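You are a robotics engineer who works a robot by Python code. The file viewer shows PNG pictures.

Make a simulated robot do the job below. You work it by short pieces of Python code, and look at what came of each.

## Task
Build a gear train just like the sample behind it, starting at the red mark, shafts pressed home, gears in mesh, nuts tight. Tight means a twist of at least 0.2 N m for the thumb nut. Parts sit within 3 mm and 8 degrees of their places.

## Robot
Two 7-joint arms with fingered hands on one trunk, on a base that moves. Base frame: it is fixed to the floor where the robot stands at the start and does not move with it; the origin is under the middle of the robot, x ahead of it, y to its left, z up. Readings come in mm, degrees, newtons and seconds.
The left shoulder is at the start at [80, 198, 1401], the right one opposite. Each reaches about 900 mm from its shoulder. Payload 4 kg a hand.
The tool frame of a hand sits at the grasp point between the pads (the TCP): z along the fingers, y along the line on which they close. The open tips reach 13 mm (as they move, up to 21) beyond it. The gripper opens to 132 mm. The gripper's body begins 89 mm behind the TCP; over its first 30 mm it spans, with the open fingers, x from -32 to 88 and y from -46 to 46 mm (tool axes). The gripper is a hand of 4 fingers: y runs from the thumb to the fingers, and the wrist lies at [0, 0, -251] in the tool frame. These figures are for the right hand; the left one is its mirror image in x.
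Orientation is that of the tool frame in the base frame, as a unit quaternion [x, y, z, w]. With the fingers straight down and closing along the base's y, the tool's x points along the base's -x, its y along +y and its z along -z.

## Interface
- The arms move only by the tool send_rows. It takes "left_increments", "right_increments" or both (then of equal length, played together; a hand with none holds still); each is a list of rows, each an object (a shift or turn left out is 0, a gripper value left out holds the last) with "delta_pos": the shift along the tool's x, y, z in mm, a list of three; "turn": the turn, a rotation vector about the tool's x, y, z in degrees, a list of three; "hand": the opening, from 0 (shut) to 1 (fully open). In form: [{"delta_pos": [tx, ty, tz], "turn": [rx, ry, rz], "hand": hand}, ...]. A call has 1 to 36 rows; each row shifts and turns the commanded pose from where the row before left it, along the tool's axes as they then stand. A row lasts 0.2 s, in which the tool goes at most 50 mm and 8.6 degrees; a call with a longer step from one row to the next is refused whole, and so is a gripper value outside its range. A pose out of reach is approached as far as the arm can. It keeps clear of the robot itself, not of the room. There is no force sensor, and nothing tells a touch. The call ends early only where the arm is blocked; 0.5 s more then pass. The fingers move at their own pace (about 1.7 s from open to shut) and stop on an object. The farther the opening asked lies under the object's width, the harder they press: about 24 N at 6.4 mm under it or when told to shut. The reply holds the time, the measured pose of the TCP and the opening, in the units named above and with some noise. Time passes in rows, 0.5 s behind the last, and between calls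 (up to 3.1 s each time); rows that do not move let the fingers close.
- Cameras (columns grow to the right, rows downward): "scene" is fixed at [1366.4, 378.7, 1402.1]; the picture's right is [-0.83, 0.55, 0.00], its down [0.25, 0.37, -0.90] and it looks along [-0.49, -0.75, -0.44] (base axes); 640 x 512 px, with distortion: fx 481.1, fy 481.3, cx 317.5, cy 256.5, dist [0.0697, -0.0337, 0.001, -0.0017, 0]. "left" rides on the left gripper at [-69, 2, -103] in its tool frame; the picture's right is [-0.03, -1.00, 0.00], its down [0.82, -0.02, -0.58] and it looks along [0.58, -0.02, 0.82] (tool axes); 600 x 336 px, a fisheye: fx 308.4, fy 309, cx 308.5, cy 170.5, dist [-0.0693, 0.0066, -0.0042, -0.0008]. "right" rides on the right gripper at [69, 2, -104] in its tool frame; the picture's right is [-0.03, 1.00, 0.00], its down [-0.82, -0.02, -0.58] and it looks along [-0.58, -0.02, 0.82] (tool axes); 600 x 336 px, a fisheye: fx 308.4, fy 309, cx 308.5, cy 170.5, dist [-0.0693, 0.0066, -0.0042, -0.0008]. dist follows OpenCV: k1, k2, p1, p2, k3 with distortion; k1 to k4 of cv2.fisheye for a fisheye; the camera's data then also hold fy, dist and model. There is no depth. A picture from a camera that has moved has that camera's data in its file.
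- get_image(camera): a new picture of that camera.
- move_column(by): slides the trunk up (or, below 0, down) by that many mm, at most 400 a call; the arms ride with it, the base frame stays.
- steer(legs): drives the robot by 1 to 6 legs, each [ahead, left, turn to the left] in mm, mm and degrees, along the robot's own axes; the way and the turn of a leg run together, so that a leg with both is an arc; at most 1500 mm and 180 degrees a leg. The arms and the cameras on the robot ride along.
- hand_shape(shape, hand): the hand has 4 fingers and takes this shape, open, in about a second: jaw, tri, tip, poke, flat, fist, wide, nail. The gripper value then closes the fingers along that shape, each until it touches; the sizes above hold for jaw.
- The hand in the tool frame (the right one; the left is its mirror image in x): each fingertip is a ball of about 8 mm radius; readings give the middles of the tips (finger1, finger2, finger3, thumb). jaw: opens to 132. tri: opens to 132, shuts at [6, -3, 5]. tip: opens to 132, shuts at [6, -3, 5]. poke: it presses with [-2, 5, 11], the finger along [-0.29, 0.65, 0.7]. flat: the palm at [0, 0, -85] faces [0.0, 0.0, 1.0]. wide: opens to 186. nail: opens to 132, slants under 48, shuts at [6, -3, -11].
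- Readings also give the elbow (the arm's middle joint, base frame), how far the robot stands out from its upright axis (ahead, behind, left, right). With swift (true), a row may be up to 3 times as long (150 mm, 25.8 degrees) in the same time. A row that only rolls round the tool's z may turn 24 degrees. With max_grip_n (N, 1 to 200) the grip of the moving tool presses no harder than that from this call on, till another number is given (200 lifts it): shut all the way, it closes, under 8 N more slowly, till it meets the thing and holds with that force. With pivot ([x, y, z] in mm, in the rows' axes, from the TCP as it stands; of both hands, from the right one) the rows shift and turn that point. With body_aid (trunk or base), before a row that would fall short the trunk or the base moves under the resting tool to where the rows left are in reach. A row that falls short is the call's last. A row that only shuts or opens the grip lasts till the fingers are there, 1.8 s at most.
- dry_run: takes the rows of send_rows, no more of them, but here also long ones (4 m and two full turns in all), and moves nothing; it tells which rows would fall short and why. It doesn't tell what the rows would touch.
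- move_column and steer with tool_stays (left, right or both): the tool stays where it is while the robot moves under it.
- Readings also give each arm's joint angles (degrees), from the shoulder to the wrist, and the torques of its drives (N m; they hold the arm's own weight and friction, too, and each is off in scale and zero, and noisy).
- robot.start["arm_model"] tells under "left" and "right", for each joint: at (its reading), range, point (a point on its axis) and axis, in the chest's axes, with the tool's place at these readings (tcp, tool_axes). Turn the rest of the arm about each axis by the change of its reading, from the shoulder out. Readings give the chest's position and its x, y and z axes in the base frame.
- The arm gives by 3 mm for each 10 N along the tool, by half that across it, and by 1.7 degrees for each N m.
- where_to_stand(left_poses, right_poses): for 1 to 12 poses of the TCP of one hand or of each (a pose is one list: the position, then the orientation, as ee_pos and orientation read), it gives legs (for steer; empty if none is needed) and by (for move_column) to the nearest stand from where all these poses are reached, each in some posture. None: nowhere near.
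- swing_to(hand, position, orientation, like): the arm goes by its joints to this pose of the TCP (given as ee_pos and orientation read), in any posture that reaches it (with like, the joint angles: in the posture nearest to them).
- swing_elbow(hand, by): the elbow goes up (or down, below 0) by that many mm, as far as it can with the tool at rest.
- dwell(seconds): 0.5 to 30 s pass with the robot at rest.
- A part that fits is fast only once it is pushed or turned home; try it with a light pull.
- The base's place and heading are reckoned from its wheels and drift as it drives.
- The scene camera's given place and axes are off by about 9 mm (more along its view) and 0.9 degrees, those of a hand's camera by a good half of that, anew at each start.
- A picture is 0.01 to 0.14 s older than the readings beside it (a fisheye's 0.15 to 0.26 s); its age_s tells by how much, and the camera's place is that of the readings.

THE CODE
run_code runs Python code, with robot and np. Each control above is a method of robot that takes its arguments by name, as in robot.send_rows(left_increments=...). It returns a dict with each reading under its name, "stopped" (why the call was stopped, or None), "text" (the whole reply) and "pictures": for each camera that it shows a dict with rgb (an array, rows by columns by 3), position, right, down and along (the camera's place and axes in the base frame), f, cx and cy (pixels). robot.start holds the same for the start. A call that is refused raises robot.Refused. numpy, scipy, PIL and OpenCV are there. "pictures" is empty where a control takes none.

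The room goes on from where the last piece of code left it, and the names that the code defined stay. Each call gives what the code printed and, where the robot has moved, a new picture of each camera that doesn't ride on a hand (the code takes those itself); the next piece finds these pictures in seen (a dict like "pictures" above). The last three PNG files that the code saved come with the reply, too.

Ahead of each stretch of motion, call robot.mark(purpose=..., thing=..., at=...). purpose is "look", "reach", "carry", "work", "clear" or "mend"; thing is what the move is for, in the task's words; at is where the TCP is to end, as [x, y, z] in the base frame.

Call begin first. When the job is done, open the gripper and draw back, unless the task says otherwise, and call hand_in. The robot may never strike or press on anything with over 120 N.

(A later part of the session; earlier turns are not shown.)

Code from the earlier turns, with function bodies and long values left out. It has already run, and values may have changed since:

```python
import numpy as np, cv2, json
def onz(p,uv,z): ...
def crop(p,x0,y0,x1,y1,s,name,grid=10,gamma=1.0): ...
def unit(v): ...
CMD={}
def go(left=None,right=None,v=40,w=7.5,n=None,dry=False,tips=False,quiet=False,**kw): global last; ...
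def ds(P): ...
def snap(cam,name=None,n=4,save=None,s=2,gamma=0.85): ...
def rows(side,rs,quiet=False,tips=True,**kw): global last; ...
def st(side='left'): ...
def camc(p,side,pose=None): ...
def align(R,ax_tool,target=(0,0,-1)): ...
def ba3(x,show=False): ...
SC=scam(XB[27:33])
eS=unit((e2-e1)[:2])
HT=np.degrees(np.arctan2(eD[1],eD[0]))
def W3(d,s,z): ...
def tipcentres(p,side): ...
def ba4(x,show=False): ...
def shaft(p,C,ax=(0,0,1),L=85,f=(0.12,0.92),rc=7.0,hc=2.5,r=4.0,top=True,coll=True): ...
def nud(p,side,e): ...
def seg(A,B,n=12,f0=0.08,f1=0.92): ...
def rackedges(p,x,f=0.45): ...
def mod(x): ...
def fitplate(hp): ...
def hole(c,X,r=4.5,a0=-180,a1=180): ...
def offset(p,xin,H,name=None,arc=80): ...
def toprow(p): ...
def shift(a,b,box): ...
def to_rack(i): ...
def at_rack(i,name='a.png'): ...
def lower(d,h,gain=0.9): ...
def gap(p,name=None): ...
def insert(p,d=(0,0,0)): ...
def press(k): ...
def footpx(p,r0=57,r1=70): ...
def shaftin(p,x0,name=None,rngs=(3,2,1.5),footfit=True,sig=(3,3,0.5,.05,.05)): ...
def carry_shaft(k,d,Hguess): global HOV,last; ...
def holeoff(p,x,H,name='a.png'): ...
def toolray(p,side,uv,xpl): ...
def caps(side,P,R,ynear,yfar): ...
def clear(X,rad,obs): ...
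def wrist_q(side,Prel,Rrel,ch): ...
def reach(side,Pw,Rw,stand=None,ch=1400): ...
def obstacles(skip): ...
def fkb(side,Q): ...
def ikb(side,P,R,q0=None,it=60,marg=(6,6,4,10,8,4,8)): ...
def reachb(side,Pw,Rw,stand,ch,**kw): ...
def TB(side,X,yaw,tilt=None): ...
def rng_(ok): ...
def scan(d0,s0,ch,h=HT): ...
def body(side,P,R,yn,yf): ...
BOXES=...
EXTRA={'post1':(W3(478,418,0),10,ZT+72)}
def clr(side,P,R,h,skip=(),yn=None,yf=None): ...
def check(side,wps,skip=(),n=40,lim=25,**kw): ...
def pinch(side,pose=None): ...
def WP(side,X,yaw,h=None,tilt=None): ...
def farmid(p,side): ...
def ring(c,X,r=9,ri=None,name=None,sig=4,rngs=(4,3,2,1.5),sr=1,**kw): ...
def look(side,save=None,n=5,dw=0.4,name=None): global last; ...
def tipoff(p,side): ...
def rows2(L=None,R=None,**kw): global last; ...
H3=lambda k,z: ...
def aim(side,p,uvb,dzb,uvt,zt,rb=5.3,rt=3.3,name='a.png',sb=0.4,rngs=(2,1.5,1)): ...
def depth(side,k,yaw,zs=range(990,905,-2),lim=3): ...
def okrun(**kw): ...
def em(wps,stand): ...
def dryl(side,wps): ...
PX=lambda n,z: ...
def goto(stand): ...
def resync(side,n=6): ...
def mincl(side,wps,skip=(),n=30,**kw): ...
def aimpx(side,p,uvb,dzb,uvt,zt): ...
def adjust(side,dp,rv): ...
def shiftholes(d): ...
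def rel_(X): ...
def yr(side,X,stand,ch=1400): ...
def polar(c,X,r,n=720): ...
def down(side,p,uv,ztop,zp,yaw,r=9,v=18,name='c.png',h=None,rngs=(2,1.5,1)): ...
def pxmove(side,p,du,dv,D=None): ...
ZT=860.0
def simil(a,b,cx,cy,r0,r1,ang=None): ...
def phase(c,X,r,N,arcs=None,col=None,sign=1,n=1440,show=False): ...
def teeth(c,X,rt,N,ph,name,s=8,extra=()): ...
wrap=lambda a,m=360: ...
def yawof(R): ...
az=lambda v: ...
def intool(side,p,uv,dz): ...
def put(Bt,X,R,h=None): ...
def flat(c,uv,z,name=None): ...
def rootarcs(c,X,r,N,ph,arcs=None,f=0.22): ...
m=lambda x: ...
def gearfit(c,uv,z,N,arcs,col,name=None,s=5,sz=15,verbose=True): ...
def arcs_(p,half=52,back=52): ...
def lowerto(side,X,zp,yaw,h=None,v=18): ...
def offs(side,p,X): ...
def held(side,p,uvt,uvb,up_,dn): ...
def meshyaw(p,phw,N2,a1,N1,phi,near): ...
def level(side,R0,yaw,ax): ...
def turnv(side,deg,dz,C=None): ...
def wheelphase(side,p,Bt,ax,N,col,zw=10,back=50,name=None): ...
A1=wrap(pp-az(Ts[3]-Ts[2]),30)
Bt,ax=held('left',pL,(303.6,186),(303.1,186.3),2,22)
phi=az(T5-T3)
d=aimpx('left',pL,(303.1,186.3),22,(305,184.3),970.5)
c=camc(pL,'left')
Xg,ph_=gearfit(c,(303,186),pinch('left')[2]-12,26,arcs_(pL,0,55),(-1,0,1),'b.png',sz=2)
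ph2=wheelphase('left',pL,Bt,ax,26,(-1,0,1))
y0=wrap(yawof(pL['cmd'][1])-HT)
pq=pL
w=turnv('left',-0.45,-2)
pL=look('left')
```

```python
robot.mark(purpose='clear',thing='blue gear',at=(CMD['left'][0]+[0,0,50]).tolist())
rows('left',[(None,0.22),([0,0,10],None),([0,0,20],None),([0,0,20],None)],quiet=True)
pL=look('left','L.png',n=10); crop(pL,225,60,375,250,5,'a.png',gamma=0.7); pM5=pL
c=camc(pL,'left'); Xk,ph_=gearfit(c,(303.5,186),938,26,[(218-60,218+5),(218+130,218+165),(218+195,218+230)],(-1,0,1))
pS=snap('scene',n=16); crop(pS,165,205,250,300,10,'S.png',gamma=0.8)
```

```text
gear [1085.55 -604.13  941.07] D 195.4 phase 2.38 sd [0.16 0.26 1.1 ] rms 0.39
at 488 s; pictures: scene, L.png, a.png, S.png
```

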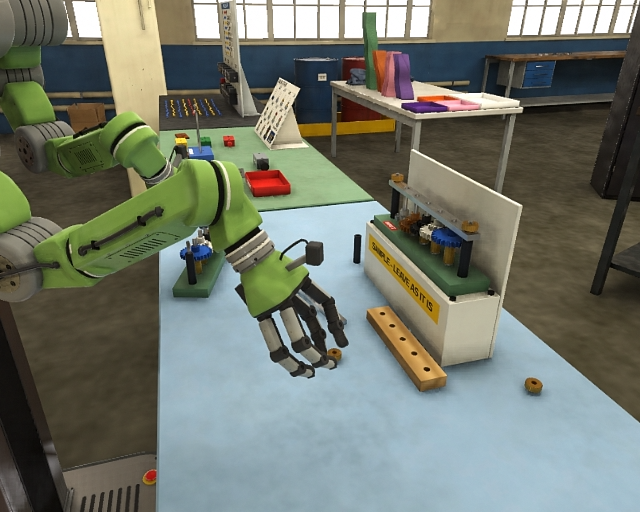

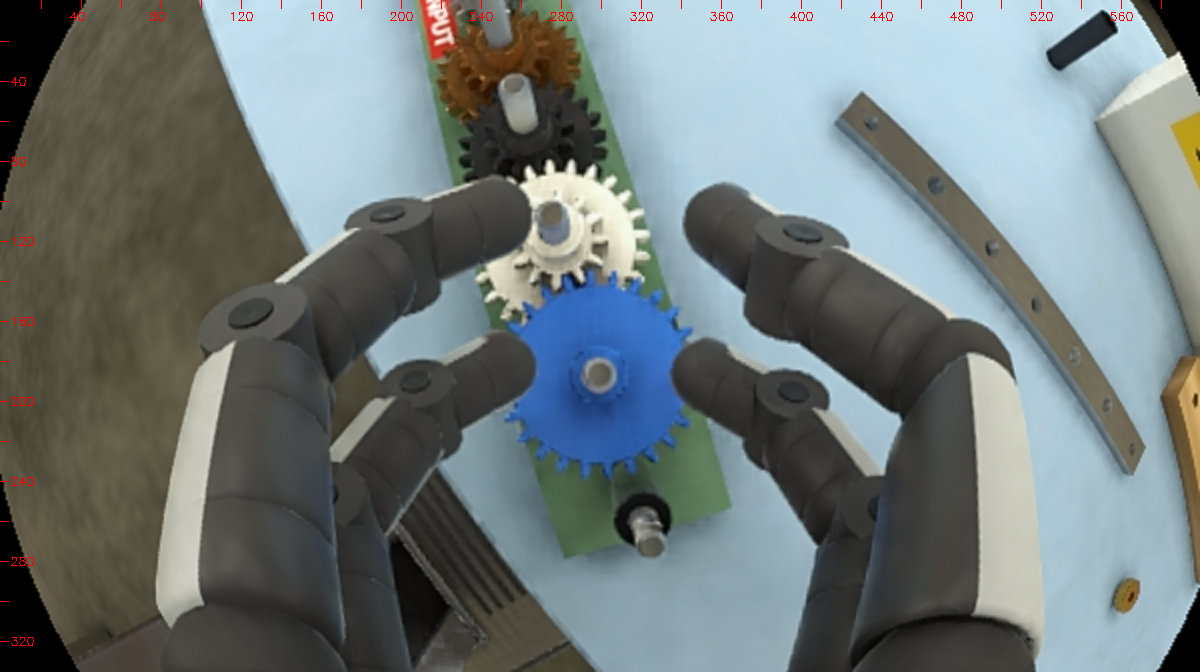

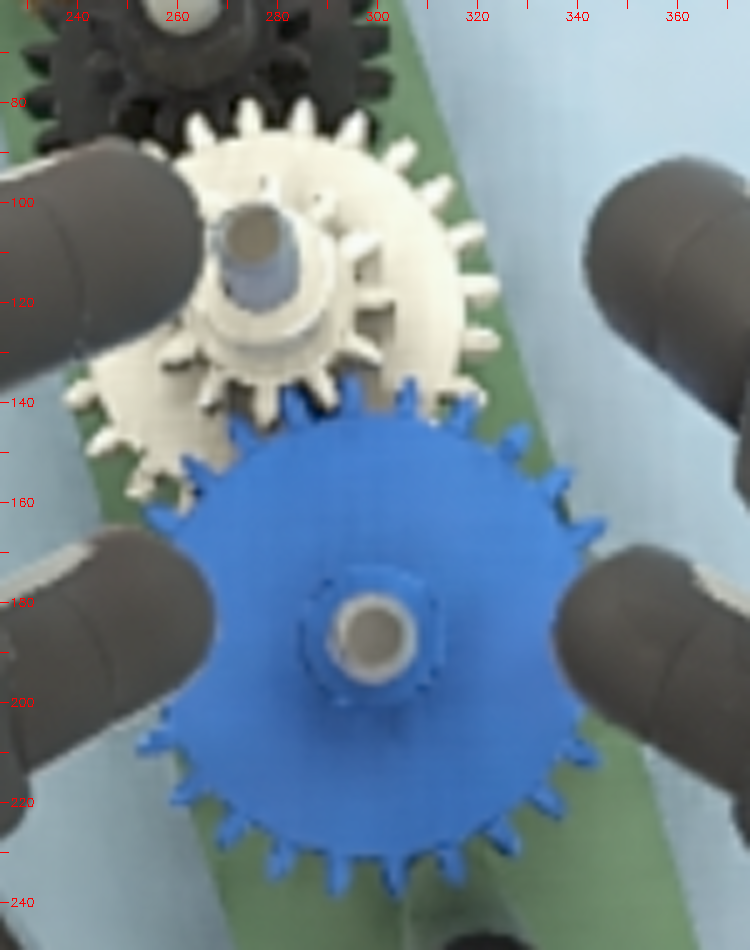

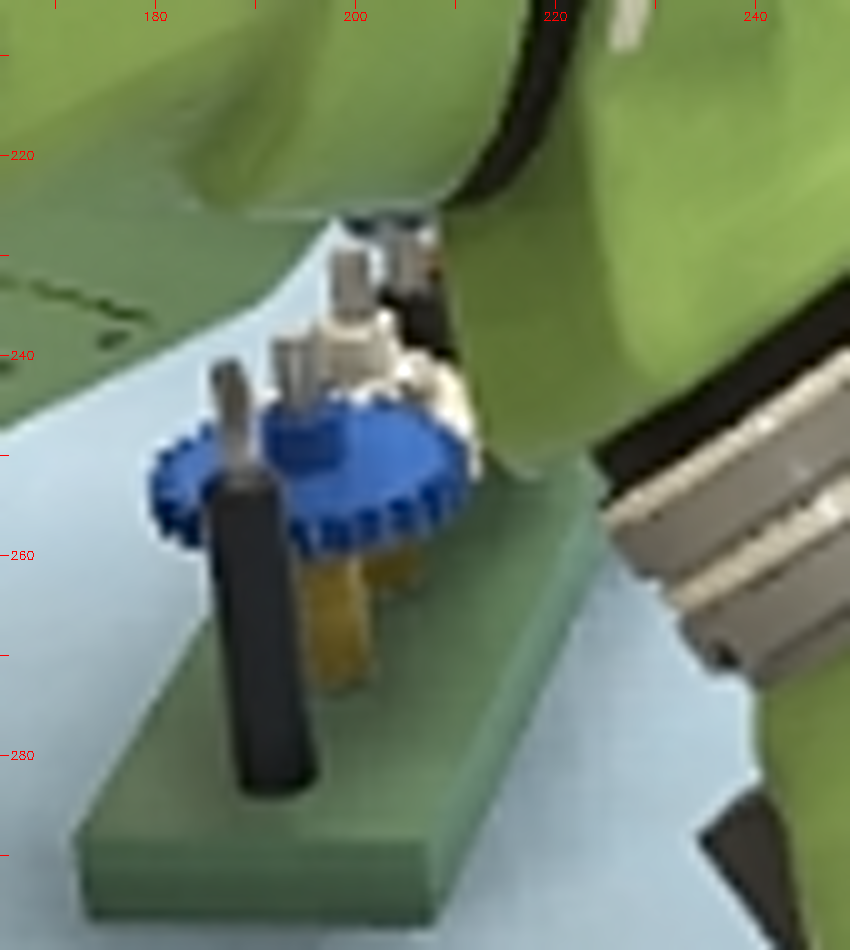

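```python
c=camc(pM5,'left'); crop(pM5,505,0,600,110,8,'a.png',gamma=0.7)
print('post foot',ds(onz(c,(527.5,29.5),ZT)),'top',ds(onz(c,(555,11.5),ZT+72)),'box foot corner',ds(onz(c,(548,60),ZT)))
print(ds(onz(SC,(357,262.3),ZT)),ds(onz(SC,(364.5,272),ZT)))
P1=W3(468,421,ZT); BOXES['box']=(466,580,474,846,987); BOXES['sample']=(484,570,484,836,1105); EXTRA.pop('post1',None)
for y in range(-50,71,10):
    P,R=TB('left',P1+[0,0,64],HT+y); o=clr('left',P,R,0.19); print(y,o['box'],o['sample'],okrun(left=[WP('left',W3(300,400,1030),30),WP('left',P1+[0,0,110],y),(P,R,None)],v=45,w=8) or okrun.why[30:140])
```

```text
post foot [467.64 421.15] top [464.58 423.11] box foot corner [469.76 473.53]
[475.77 424.2 ] [474.93 478.63]
-50 9.3 23.6 w 14, 15, 16, 17, 18 (row 14: joint 5 at its end (1 is at the shoulder); short by 11.0 mm and 6.0 degrees; ano
-40 6.4 22.2 w 14, 15, 16, 17 (row 14: joint 5 at its end (1 is at the shoulder); short by 7.0 mm and 3.0 degrees; another 
-30 3.8 19.9 w 13, 14, 15, 16 (row 13: joint 5 at its end (1 is at the shoulder); short by 5.0 mm and 2.0 degrees; another 
-20 2.5 16.6 w 13, 15 (row 13: joint 5 at its end (1 is at the shoulder); short by 5.0 mm and 2.0 degrees; another posture 
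-10 -0.3 15.5 True
0 -3.5 13.1 True
10 -3.1 9.4 True
20 -2.7 8.8 True
30 -9.6 10.0 True
40 -10.6 2.2 True
50 -10.8 -1.0 True
60 -10.8 -3.9 w 13, 14 (row 13: the arm is stretched; short by 10.0 mm and 0.0 degrees; the last pose is in reach with the t
70 -10.8 -10.6 w 11, 12, 13 (row 11: the arm is stretched; short by 11.0 mm and 4.0 degrees; the last pose is in reach with t
at 488 s; pictures: scene, a.png
```

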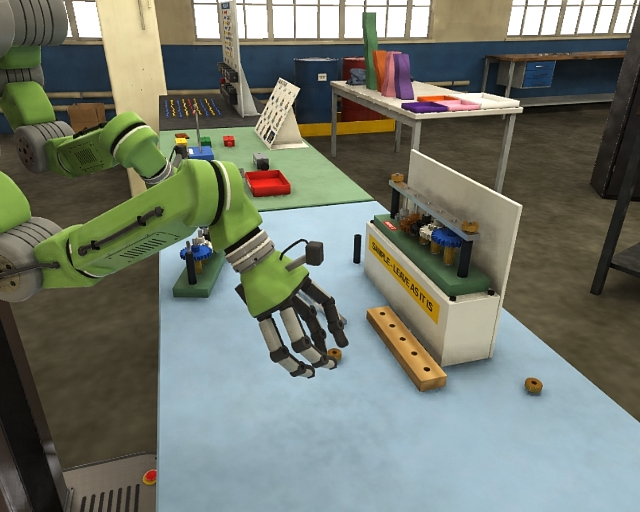

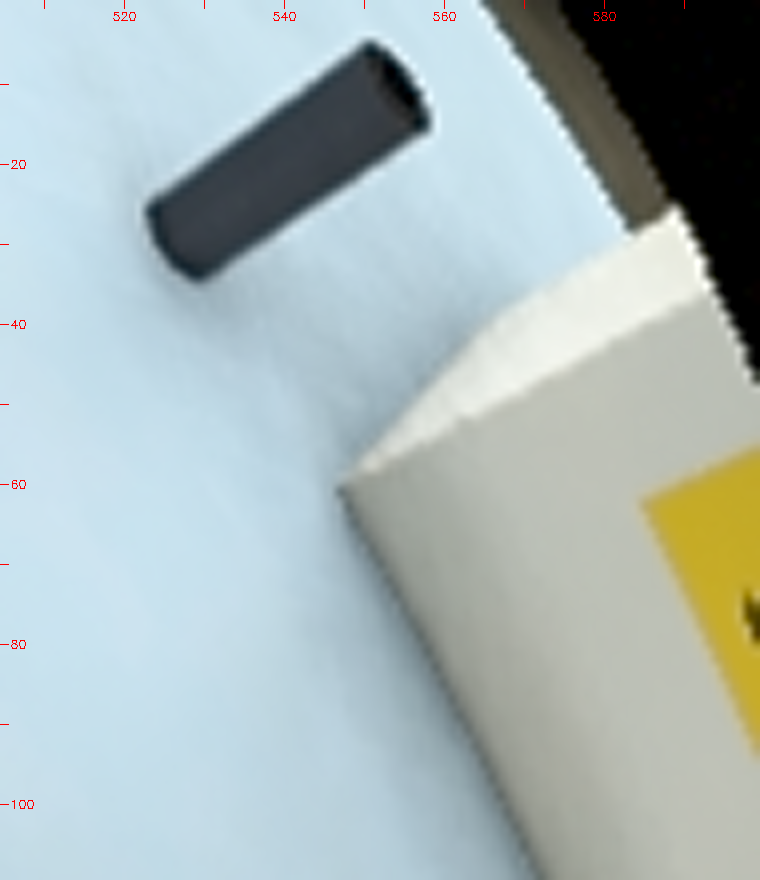

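```python
BOXES['box']=(469,580,474,846,987)
for y in (-19,-17,-15,-13,-10):
    wL=[WP('left',W3(200,405,1025),38,0.2),WP('left',W3(380,405,1010),2,0.18),WP('left',P1+[0,0,112]-4*np.r_[eS,0],y,0.18)]
    ok=okrun(left=wL+[WP('left',P1+[0,0,62],y)],v=34,w=7); print(y,ok or okrun.why[:150])
    if ok: break
YP=y; check('left',wL+[WP('left',P1+[0,0,64],y)],n=60)
if ok:
    robot.mark(purpose='reach',thing='post',at=TB('left',P1+[0,0,64],HT+y)[0].tolist())
    go(left=wL,v=34,w=7); pL=look('left','L.png')
```

```text
-19 left hand would fall short: row 13, 14 (row 13: joint 5 at its end (1 is at the shoulder); short by 7.0 mm and 1.0 degrees; another posture of the arm
-17 left hand would fall short: row 14 (row 14: joint 3, 5 at its end (1 is at the shoulder); short by 11.0 mm and 1.0 degrees; another posture of the arm
-15 True
left clear {'box': (2.6, 59), 'sample': (16.4, 59)}
t 491.2 stopped None
left [ 711.2 -488.6  989.1] err [ 0.85 -0.24  2.03] [-0.35 -0.02  0.01] w 24.0 q [-7.1, 13.0, 35.2, 54.6, 163.6, 76.5, -120.0] tq [0.44, 14.15, 14.1, 6.26, 0.14, -0.64, -0.04]
at 492 s; pictures: scene, L.png
```

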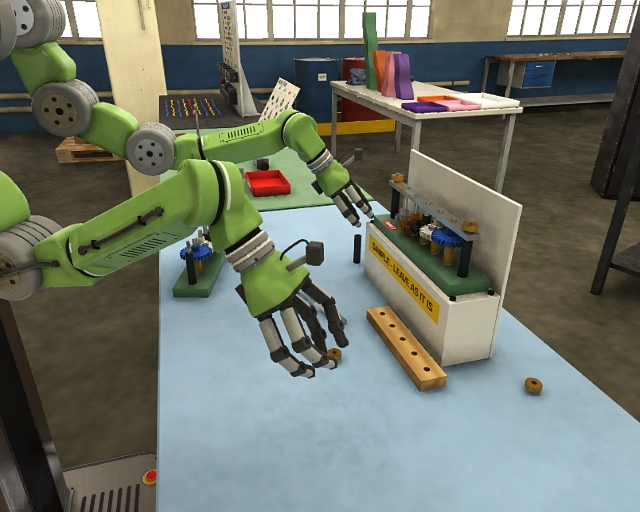

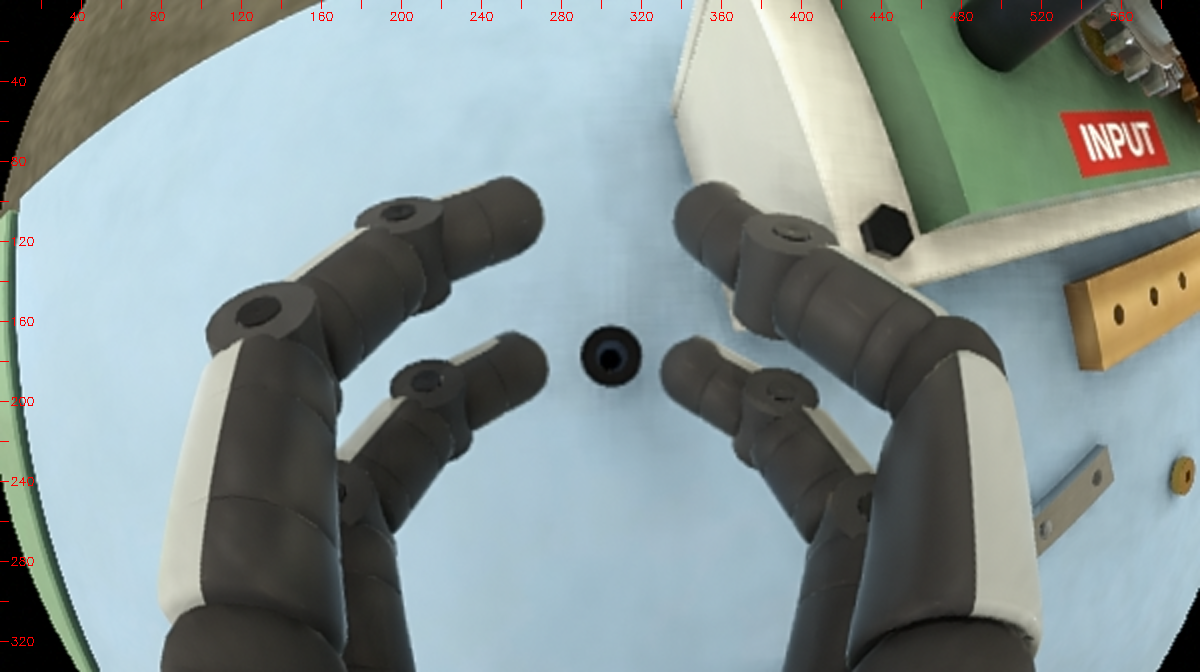

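```python
c=camc(pL,'left'); x=ring(c,onz(c,(305.5,177.5),ZT+72),9,None,'a.png',s=10); P1=np.r_[x[:2],ZT]; print('post',ds(P1))
K=onz(c,(367.5,164.5),ZT); print('corner foot',ds(K),'left edge',ds(onz(c,(337,58),ZT)),'top edges',ds(onz(c,(408,90),987)),ds(onz(c,(470,139),987)),ds(onz(c,(590,102),987)))
for z in (980,985,990): print(z,ds(onz(c,(408,90),z)),ds(onz(c,(470,139),z)))
k=ds(K); BOXES['box']=(k[0],580,k[1],846,987)
for z in (64,60):
  for h in (0.18,0.165): print(z,h,clr('left',*TB('left',P1+[0,0,z],HT+YP),h)['box'])
```

```text
fit [ 716.44 -490.24    8.73] sd [0.1  0.1  0.07] rms 0.13
post [471.77 419.87]
corner foot [471.73 472.67] left edge [567.49 472.29] top edges [495.95 470.7 ] [469.08 494.91] [471.95 620.83]
980 [497.62 473.79] [469.18 499.42]
985 [496.43 471.59] [469.11 496.2 ]
990 [495.24 469.38] [469.03 492.98]
64 0.18 2.1
64 0.165 2.7
60 0.18 2.1
60 0.165 2.7
at 492 s; pictures: a.png
```

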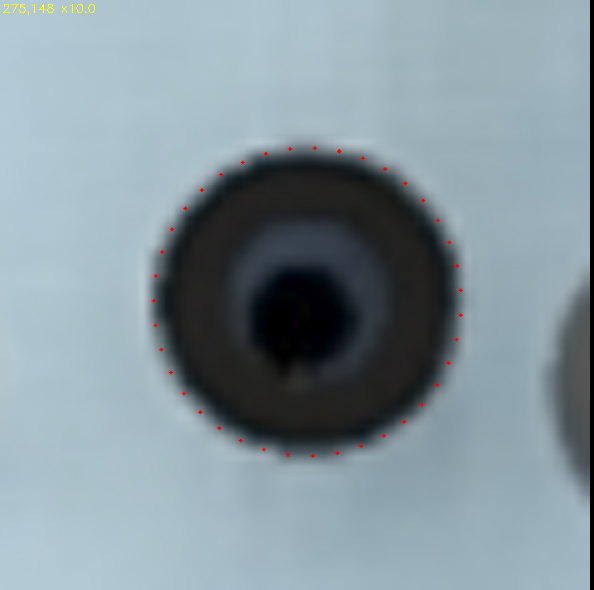

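```python
go(left=[WP('left',P1+[0,0,86],YP,0.175)],v=12)
pL=look('left','L.png'); c=camc(pL,'left'); x=ring(c,P1+[0,0,72],9,None,None); off=offs('left',pL,np.r_[x[:2],ZT+72]); print(tipoff(pL,'left')); st('left')
```

```text
t 492.9 stopped None
left [ 707.1 -484.1  962.4] err [-0.42  0.46  1.33] [-0.24 -0.01 -0.06] w 23.1 q [-7.4, 15.8, 28.7, 55.3, 164.8, 73.0, -118.7] tq [-0.07, 14.28, 14.47, 7.06, -0.05, -0.49, 0.02]
fit [ 716.44 -490.44    8.68] sd [0.08 0.08 0.06] rms 0.12
off [-0.  -0.2] fwd -0.10 lat 0.17 depth 14.0
[ 0.06 -0.11 -0.05]
t 493.4 cam-tool [ 709.27 -485.16  961.99] rd-cmd [-0.42  0.56  1.33] tq [0.22, 14.58, 14.17, 6.68] w 23.1 tipz [4.8, 5.4, 5.3, 4.6] ch 1400.1
at 493 s; pictures: scene, L.png
```

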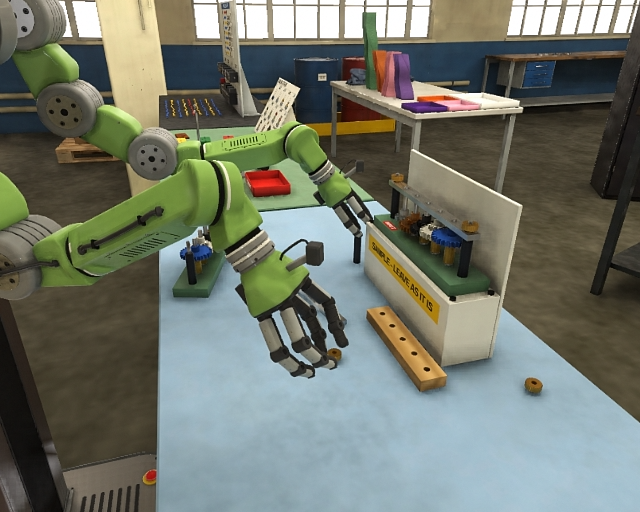

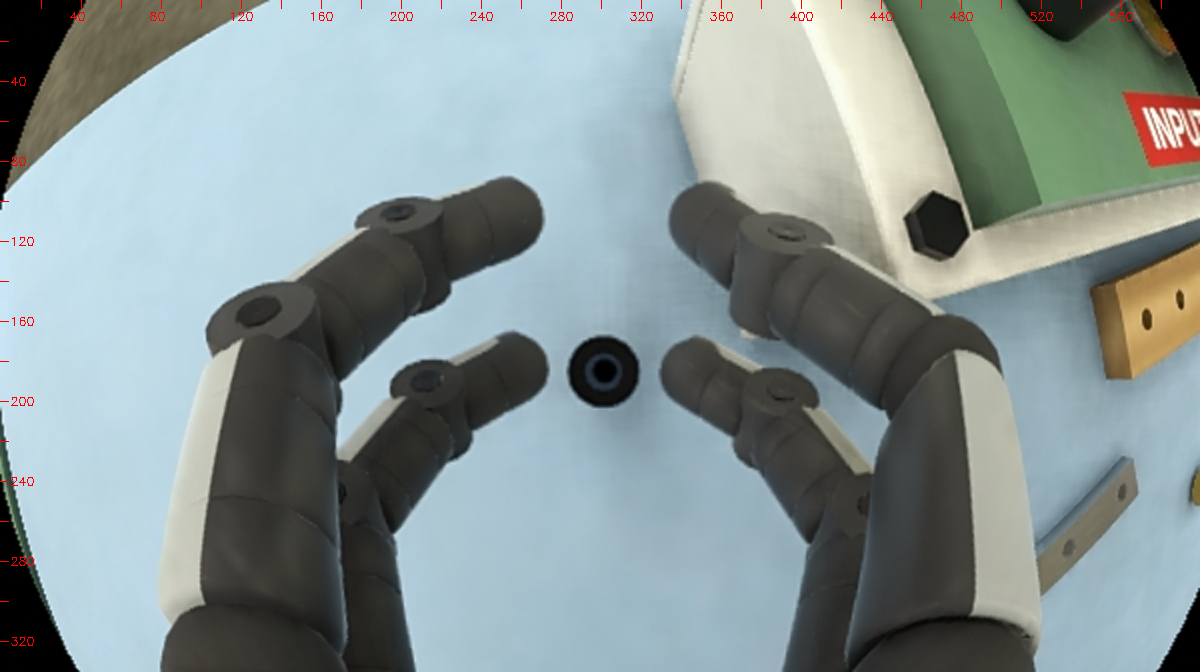

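```python
w=[(CMD['left'][0]+[0,0,-24],CMD['left'][1])]
ok=okrun(left=w,v=7); print(ok or okrun.why)
if ok:
    go(left=w,v=7); pL=look('left','L.png'); c=camc(pL,'left'); x=ring(c,P1+[0,0,69],9,None,None); off=offs('left',pL,np.r_[x[:2],ZT+69]); print(tipoff(pL,'left')); st('left')
```

```text
True
t 497.3 stopped None
left [ 709.1 -484.4  939.4] err [1.58 0.16 2.33] [-0.7   0.08  0.36] w 23.1 q [-7.9, 19.5, 19.1, 59.7, 164.3, 71.1, -117.2] tq [0.34, 14.36, 13.85, 6.75, 0.04, -0.53, -0.07]
fit [ 716.08 -491.11    8.84] sd [0.07 0.07 0.05] rms 0.16
off [-0.35 -0.87] fwd -0.14 lat 0.93 depth -7.0
[ 0.08 -0.11 -0.06]
t 497.8 cam-tool [ 709.67 -483.73  938.83] rd-cmd [1.58 0.06 2.33] tq [0.08, 14.55, 13.52, 6.58] w 23.1 tipz [4.8, 5.4, 5.3, 4.6] ch 1397.0
at 498 s; pictures: scene, L.png
```

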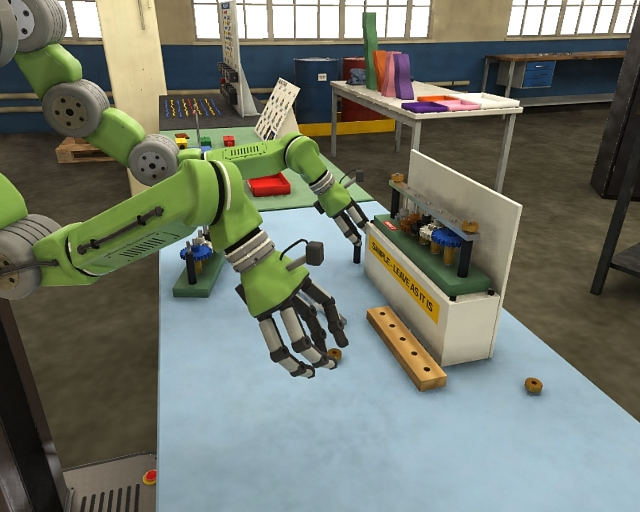

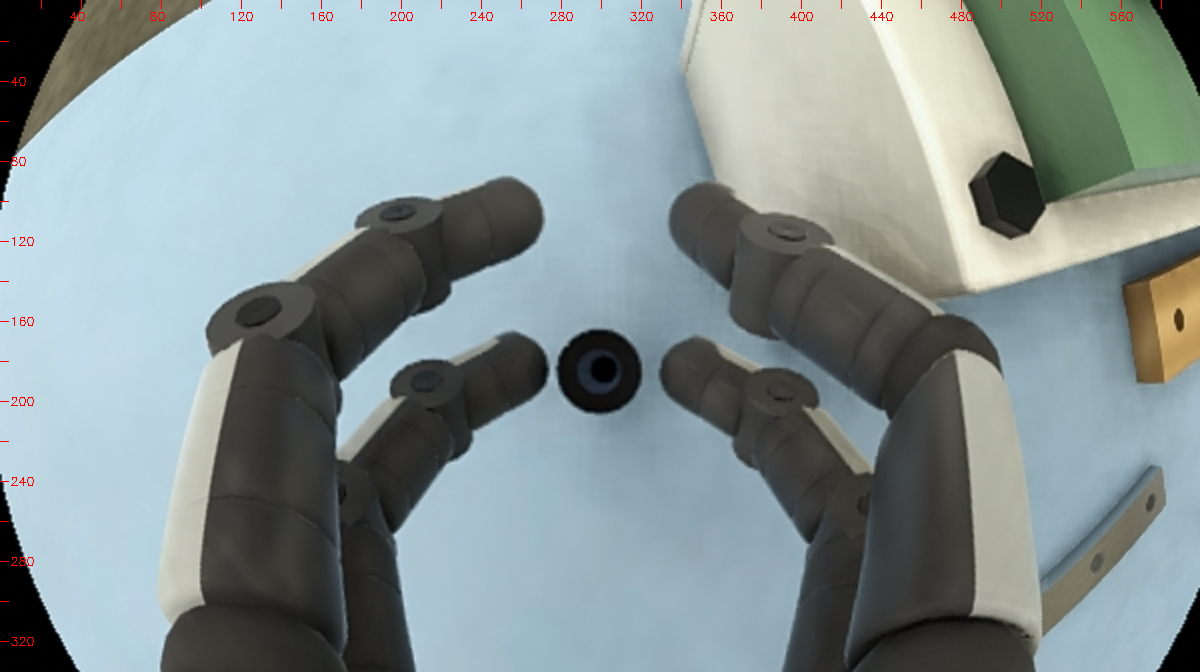

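```python
rows('left',[(np.r_[off*1.0,0],None),(None,None),(None,0.0),(None,None),(None,None)],max_grip_n=8)
p0=look('left',dw=0); crop(p0,262,148,342,222,9,'a.png',gamma=0.5)
robot.mark(purpose='carry',thing='post',at=TB('left',H3('A',945),HT+60)[0].tolist())
m=-np.r_[eS,0]
rows('left',[([0,0,3],None),([0,0,6]+1.5*m,None),([0,0,8]+4*m,None),([0,0,8]+5*m,None)],quiet=False)
p1=look('left'); crop(p1,262,148,342,222,9,'b.png',gamma=0.6)
```

```text
t 499.7 stopped None
left [ 708.5 -484.1  938.5] err [1.34 1.33 1.43] [-0.7   0.08  0.36] w 3.4 q [-7.8, 19.5, 19.1, 59.6, 164.4, 71.1, -117.3] tq [0.14, 14.68, 14.3, 7.27, 0.02, -0.66, -0.05]
  tips tri [[-17.5, 5.8, 4.0], [17.9, 14.6, 5.0], [17.8, -13.7, 4.4], [-18.6, -5.3, 4.1]]
t 501.0 stopped None
left [ 707.9 -494.3  963.2] err [3.64 1.22 1.13] [-0.63  0.06  0.22] w 3.4 q [-6.6, 18.3, 22.0, 62.2, 163.3, 76.3, -120.0] tq [0.33, 14.6, 14.84, 7.38, -0.05, -0.59, -0.06]
  tips tri [[-17.5, 5.8, 4.0], [17.9, 14.6, 5.0], [17.8, -13.7, 4.4], [-18.6, -5.3, 4.1]]
at 501 s; pictures: scene, a.png, b.png
```

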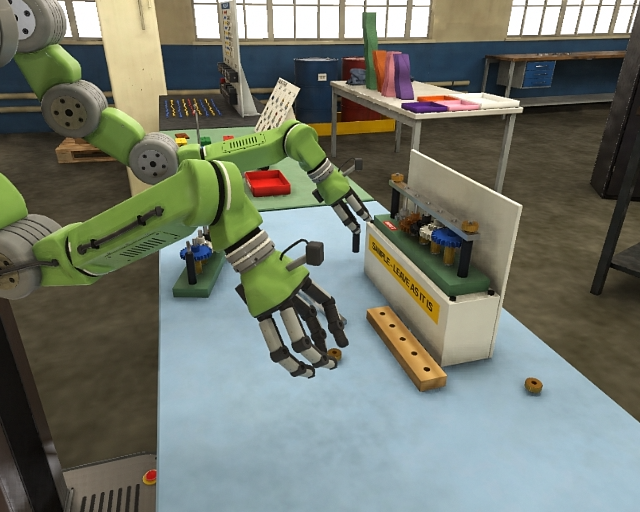

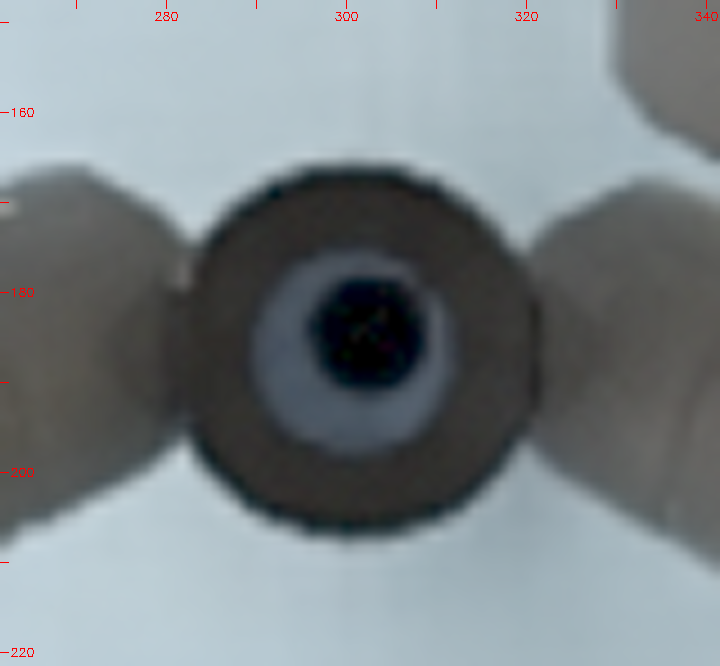

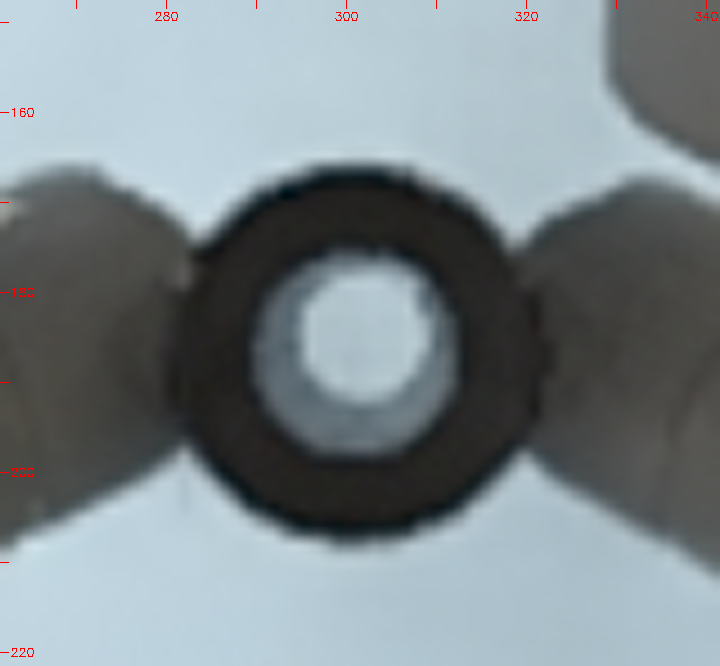

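```python
Bt,ax=held('left',p1,(301,186.9),(302,185.2),6,66)
print({y:depth('left','A',y,zs=range(990,935,-3)) for y in (0,20,30,40,50,60)})
Rn=level('left',p1['cmd'][1],42,ax)
wL=[WP('left',W3(425,380,985),-6),WP('left',W3(280,260,1062),22),put(Bt,H3('A',1000),Rn)]
check('left',wL,yn=6,yf=15); check('left',wL+[put(Bt,H3('A',883),Rn)],skip=('A',),yn=6,yf=15,n=80); ok=okrun(left=wL+[put(Bt,H3('A',883),Rn)],v=28,w=6); print(ok or okrun.why)
if ok:
    go(left=wL,v=28,w=6); pL=look('left','L.png',dw=0.8); crop(pL,272,158,332,215,12,'a.png',gamma=0.6)
```

```text
lean 0.8
{0: 969, 20: 960, 30: 951, 40: 936, 50: 936, 60: 936}
left clear {'box': (23.6, 0)}
left clear {1: (11.0, 79), 'box': (23.6, 0)}
True
t 505.3 stopped None
left [ 951.9 -797.7 1087.5] err [3.63 3.54 6.57] [-0.82  0.19  0.46] w 3.4 q [6.1, -40.7, 50.2, 120.6, 116.6, 120.7, -104.4] tq [-0.03, 3.11, 9.95, 6.26, -0.52, -0.76, -0.09]
at 506 s; pictures: scene, L.png, a.png
```

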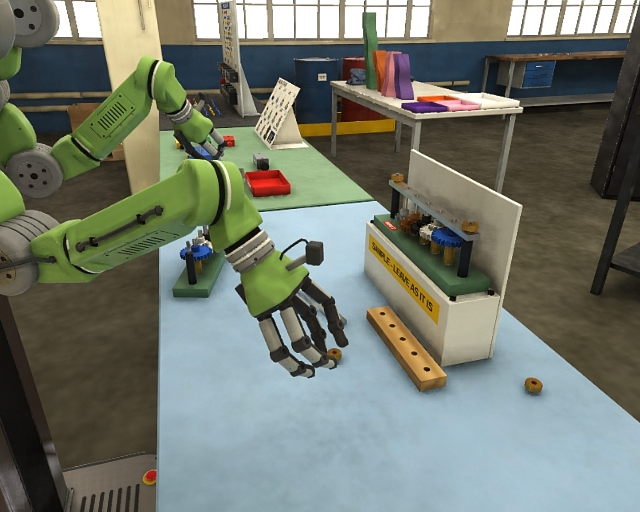

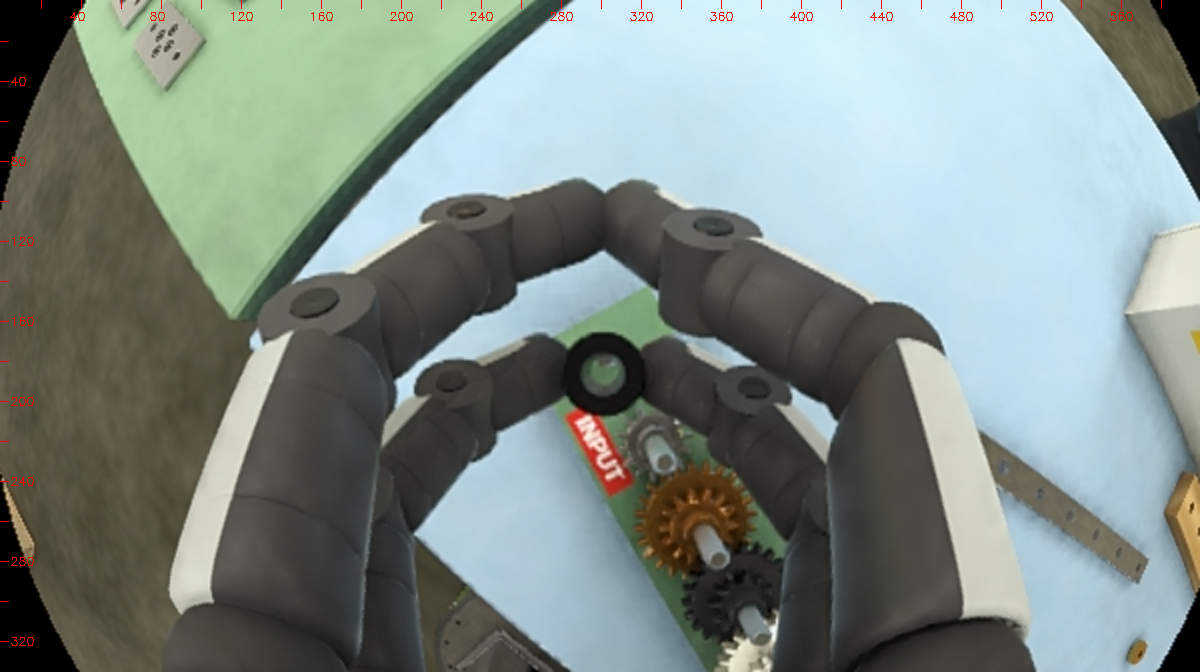

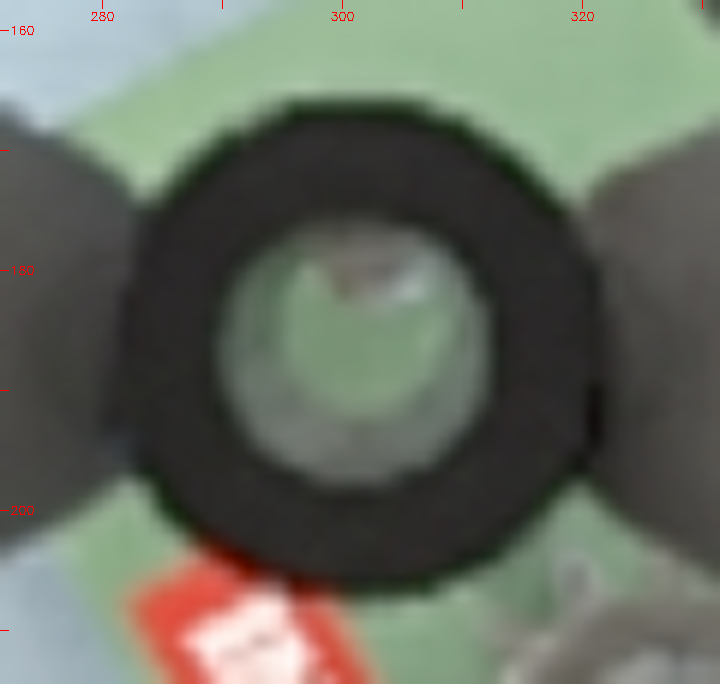

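```python
adjust('left',[2.2,3.0,6.4],[-0.72,0.12,0.35]); pL['cmd']=CMD['left']; c=camc(pL,'left')
Ts=[flat(c,uv,970) for uv in ((332,232),(358.5,280),(380,319))]; u=unit(Ts[0]-Ts[2]); print(Ts,np.linalg.norm(Ts[1]-Ts[0]),np.linalg.norm(Ts[2]-Ts[1]),az(-u),Ts[0]+47.5*u)
TA=onz(c,(302.5,177.3),982); print(TA)
Bt,ax=held('left',pL,(301,186.8),(302,185.3),6,66); Rn=align(CMD['left'][1],ax)
go(left=[put(Bt,np.r_[TA[:2],989],Rn)],v=8,n=4)
pL=look('left',dw=0.7); crop(pL,272,158,332,215,12,'a.png',gamma=0.6)
```

```text
[array([ 982.65, -757.3 ,  970.  ]), array([1009.05, -719.  ,  970.  ]), array([1033.31, -682.56,  970.  ])] 46.52518188600235 43.77265423679659 55.872045128922956 [ 956.   -796.62  970.  ]
[ 955.72 -797.22  982.  ]
lean 0.7
t 507.2 stopped None
left [ 947.3 -801.1 1069.8] err [ 2.    0.78 -0.15] [-0.09  0.05  0.27] w 3.4 q [7.7, -39.3, 46.3, 120.3, 120.5, 116.2, -101.6] tq [-0.22, 3.23, 10.0, 6.32, -0.46, -0.83, 0.0]
at 508 s; pictures: scene, a.png
```

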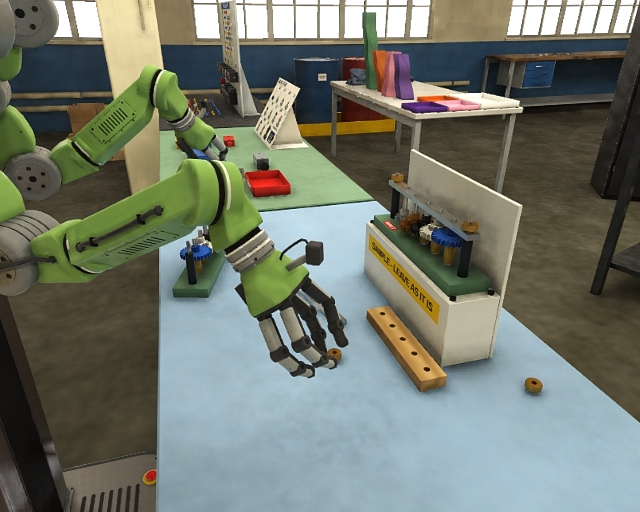

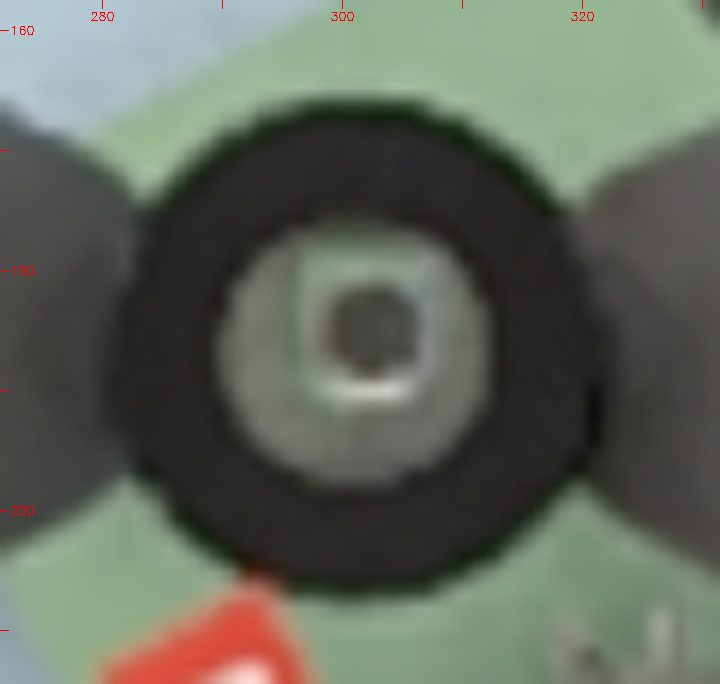

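```python
d=aimpx('left',pL,(302,185.3),66,(302.5,185),982); pq=pL
rows('left',[([*(d*0.8),-3],None)]+[([0,0,-z],None) for z in (3,4,5,5)],tips=False)
pL=look('left'); crop(pL,272,158,332,215,12,'a.png',gamma=0.6); st('left')
```

```text
shift [-0.26  0.2 ]
t 509.2 stopped None
left [ 947.  -801.7 1049.8] err [ 1.91  0.02 -0.15] [-0.12  0.    0.14] w 3.4 q [8.0, -38.8, 42.6, 120.1, 123.2, 111.5, -98.2] tq [0.62, 3.16, 10.15, 6.79, -0.47, -0.86, 0.01]
t 509.7 cam-tool [ 948.7  -803.12 1049.92] rd-cmd [2.01 0.02 0.15] tq [0.39, 3.21, 9.72, 6.15] w 3.4 tipz [4.0, 5.0, 4.4, 4.1] ch 1402.5
at 510 s; pictures: scene, a.png
```

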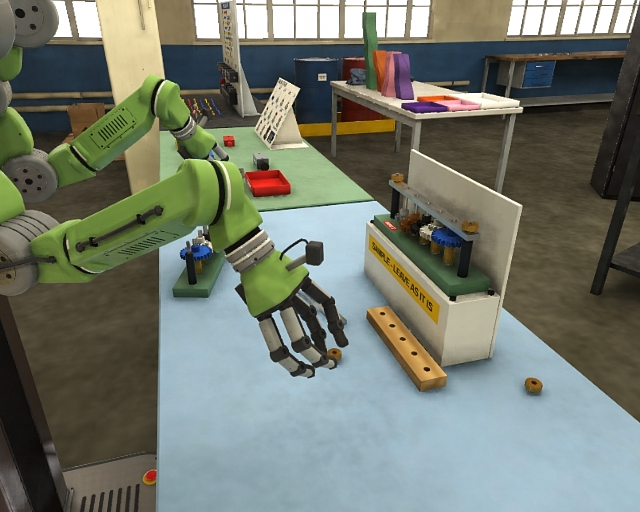

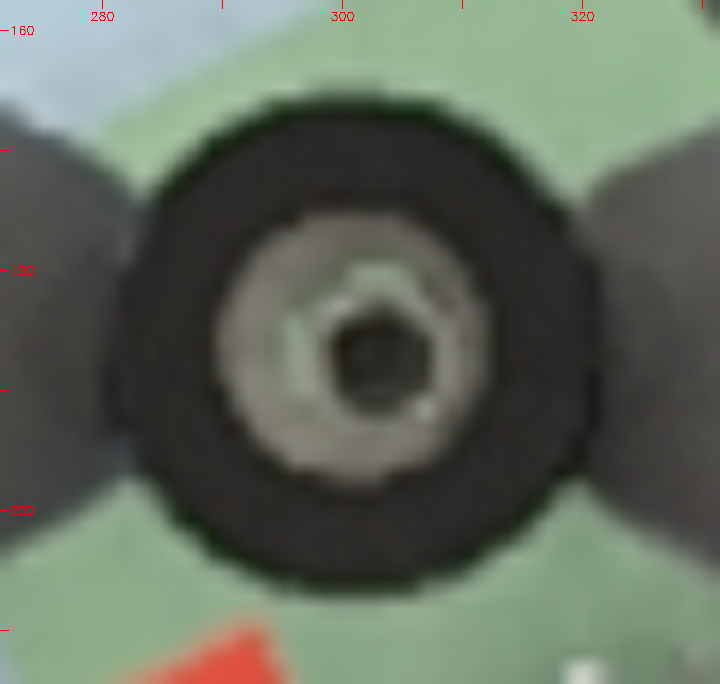

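```python
d=aimpx('left',pL,(300.8,186.3),-6,(303.1,187.2),982)
rows('left',[([*(d*0.4),-8],None),([*(d*0.4),-13],None)]+[([0,0,-z],None) for z in (17,17,14,10,5)],tips=True)
pL=look('left','L.png'); st('left'); print(pinch('left'))
```

```text
shift [0.73 1.31]
t 511.6 stopped None
left [ 948.2 -799.2  964.2] err [ 2.53  1.47 -1.75] [-0.12  0.    0.14] w 3.3 q [7.3, -37.0, 30.1, 116.0, 130.9, 92.9, -83.7] tq [0.25, 2.5, 9.37, 7.43, -0.36, -0.77, -0.06]
  tips tri [[-17.5, 5.8, 4.0], [17.9, 14.6, 5.0], [17.8, -13.7, 4.4], [-18.6, -5.3, 4.1]]
t 512.1 cam-tool [ 948.19 -798.15  966.43] rd-cmd [ 2.53  1.37 -1.35] tq [0.25, 2.58, 8.93, 6.97] w 3.3 tipz [4.0, 5.0, 4.4, 4.1] ch 1402.5
[ 955.43 -796.17  951.  ]
at 512 s; pictures: scene, L.png
```

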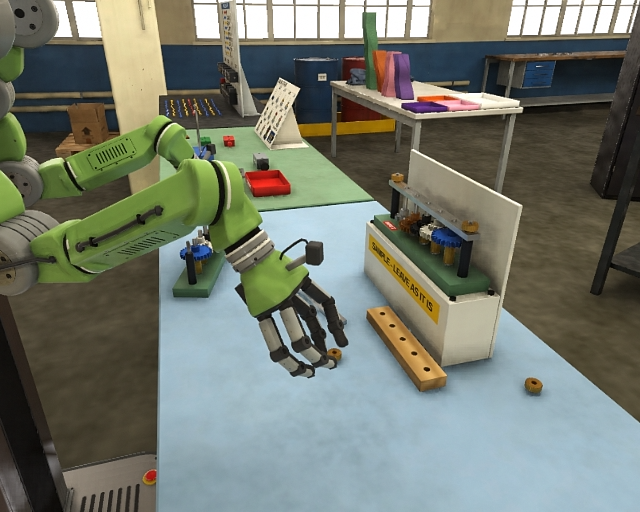

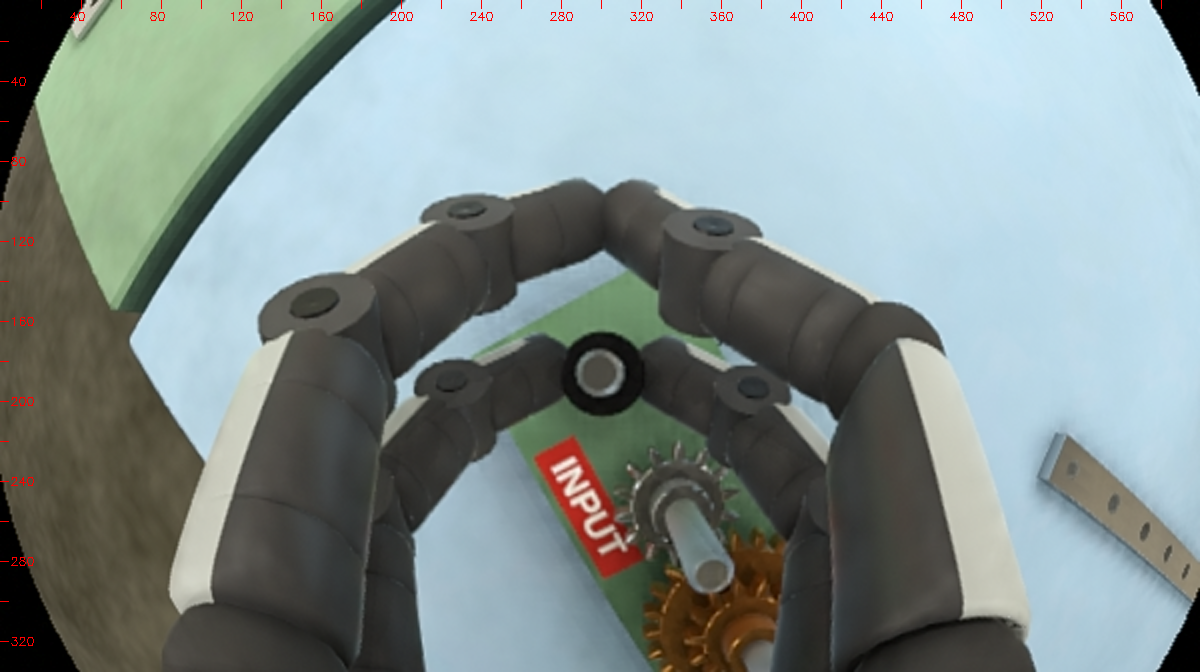

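```python
robot.mark(purpose='clear',thing='post',at=(CMD['left'][0]+[0,0,58]).tolist())
rows('left',[(None,0.22),([0,0,10],None),([0,0,24],None),([0,0,24],None)],quiet=True)
pL=look('left','L.png',n=10); pS=snap('scene',n=16)
crop(pM5,405,35,470,110,10,'a.png',gamma=0.8); crop(pS,262,250,305,292,18,'S.png',gamma=0.9)
```

```text
at 514 s; pictures: scene, L.png, a.png, S.png
```

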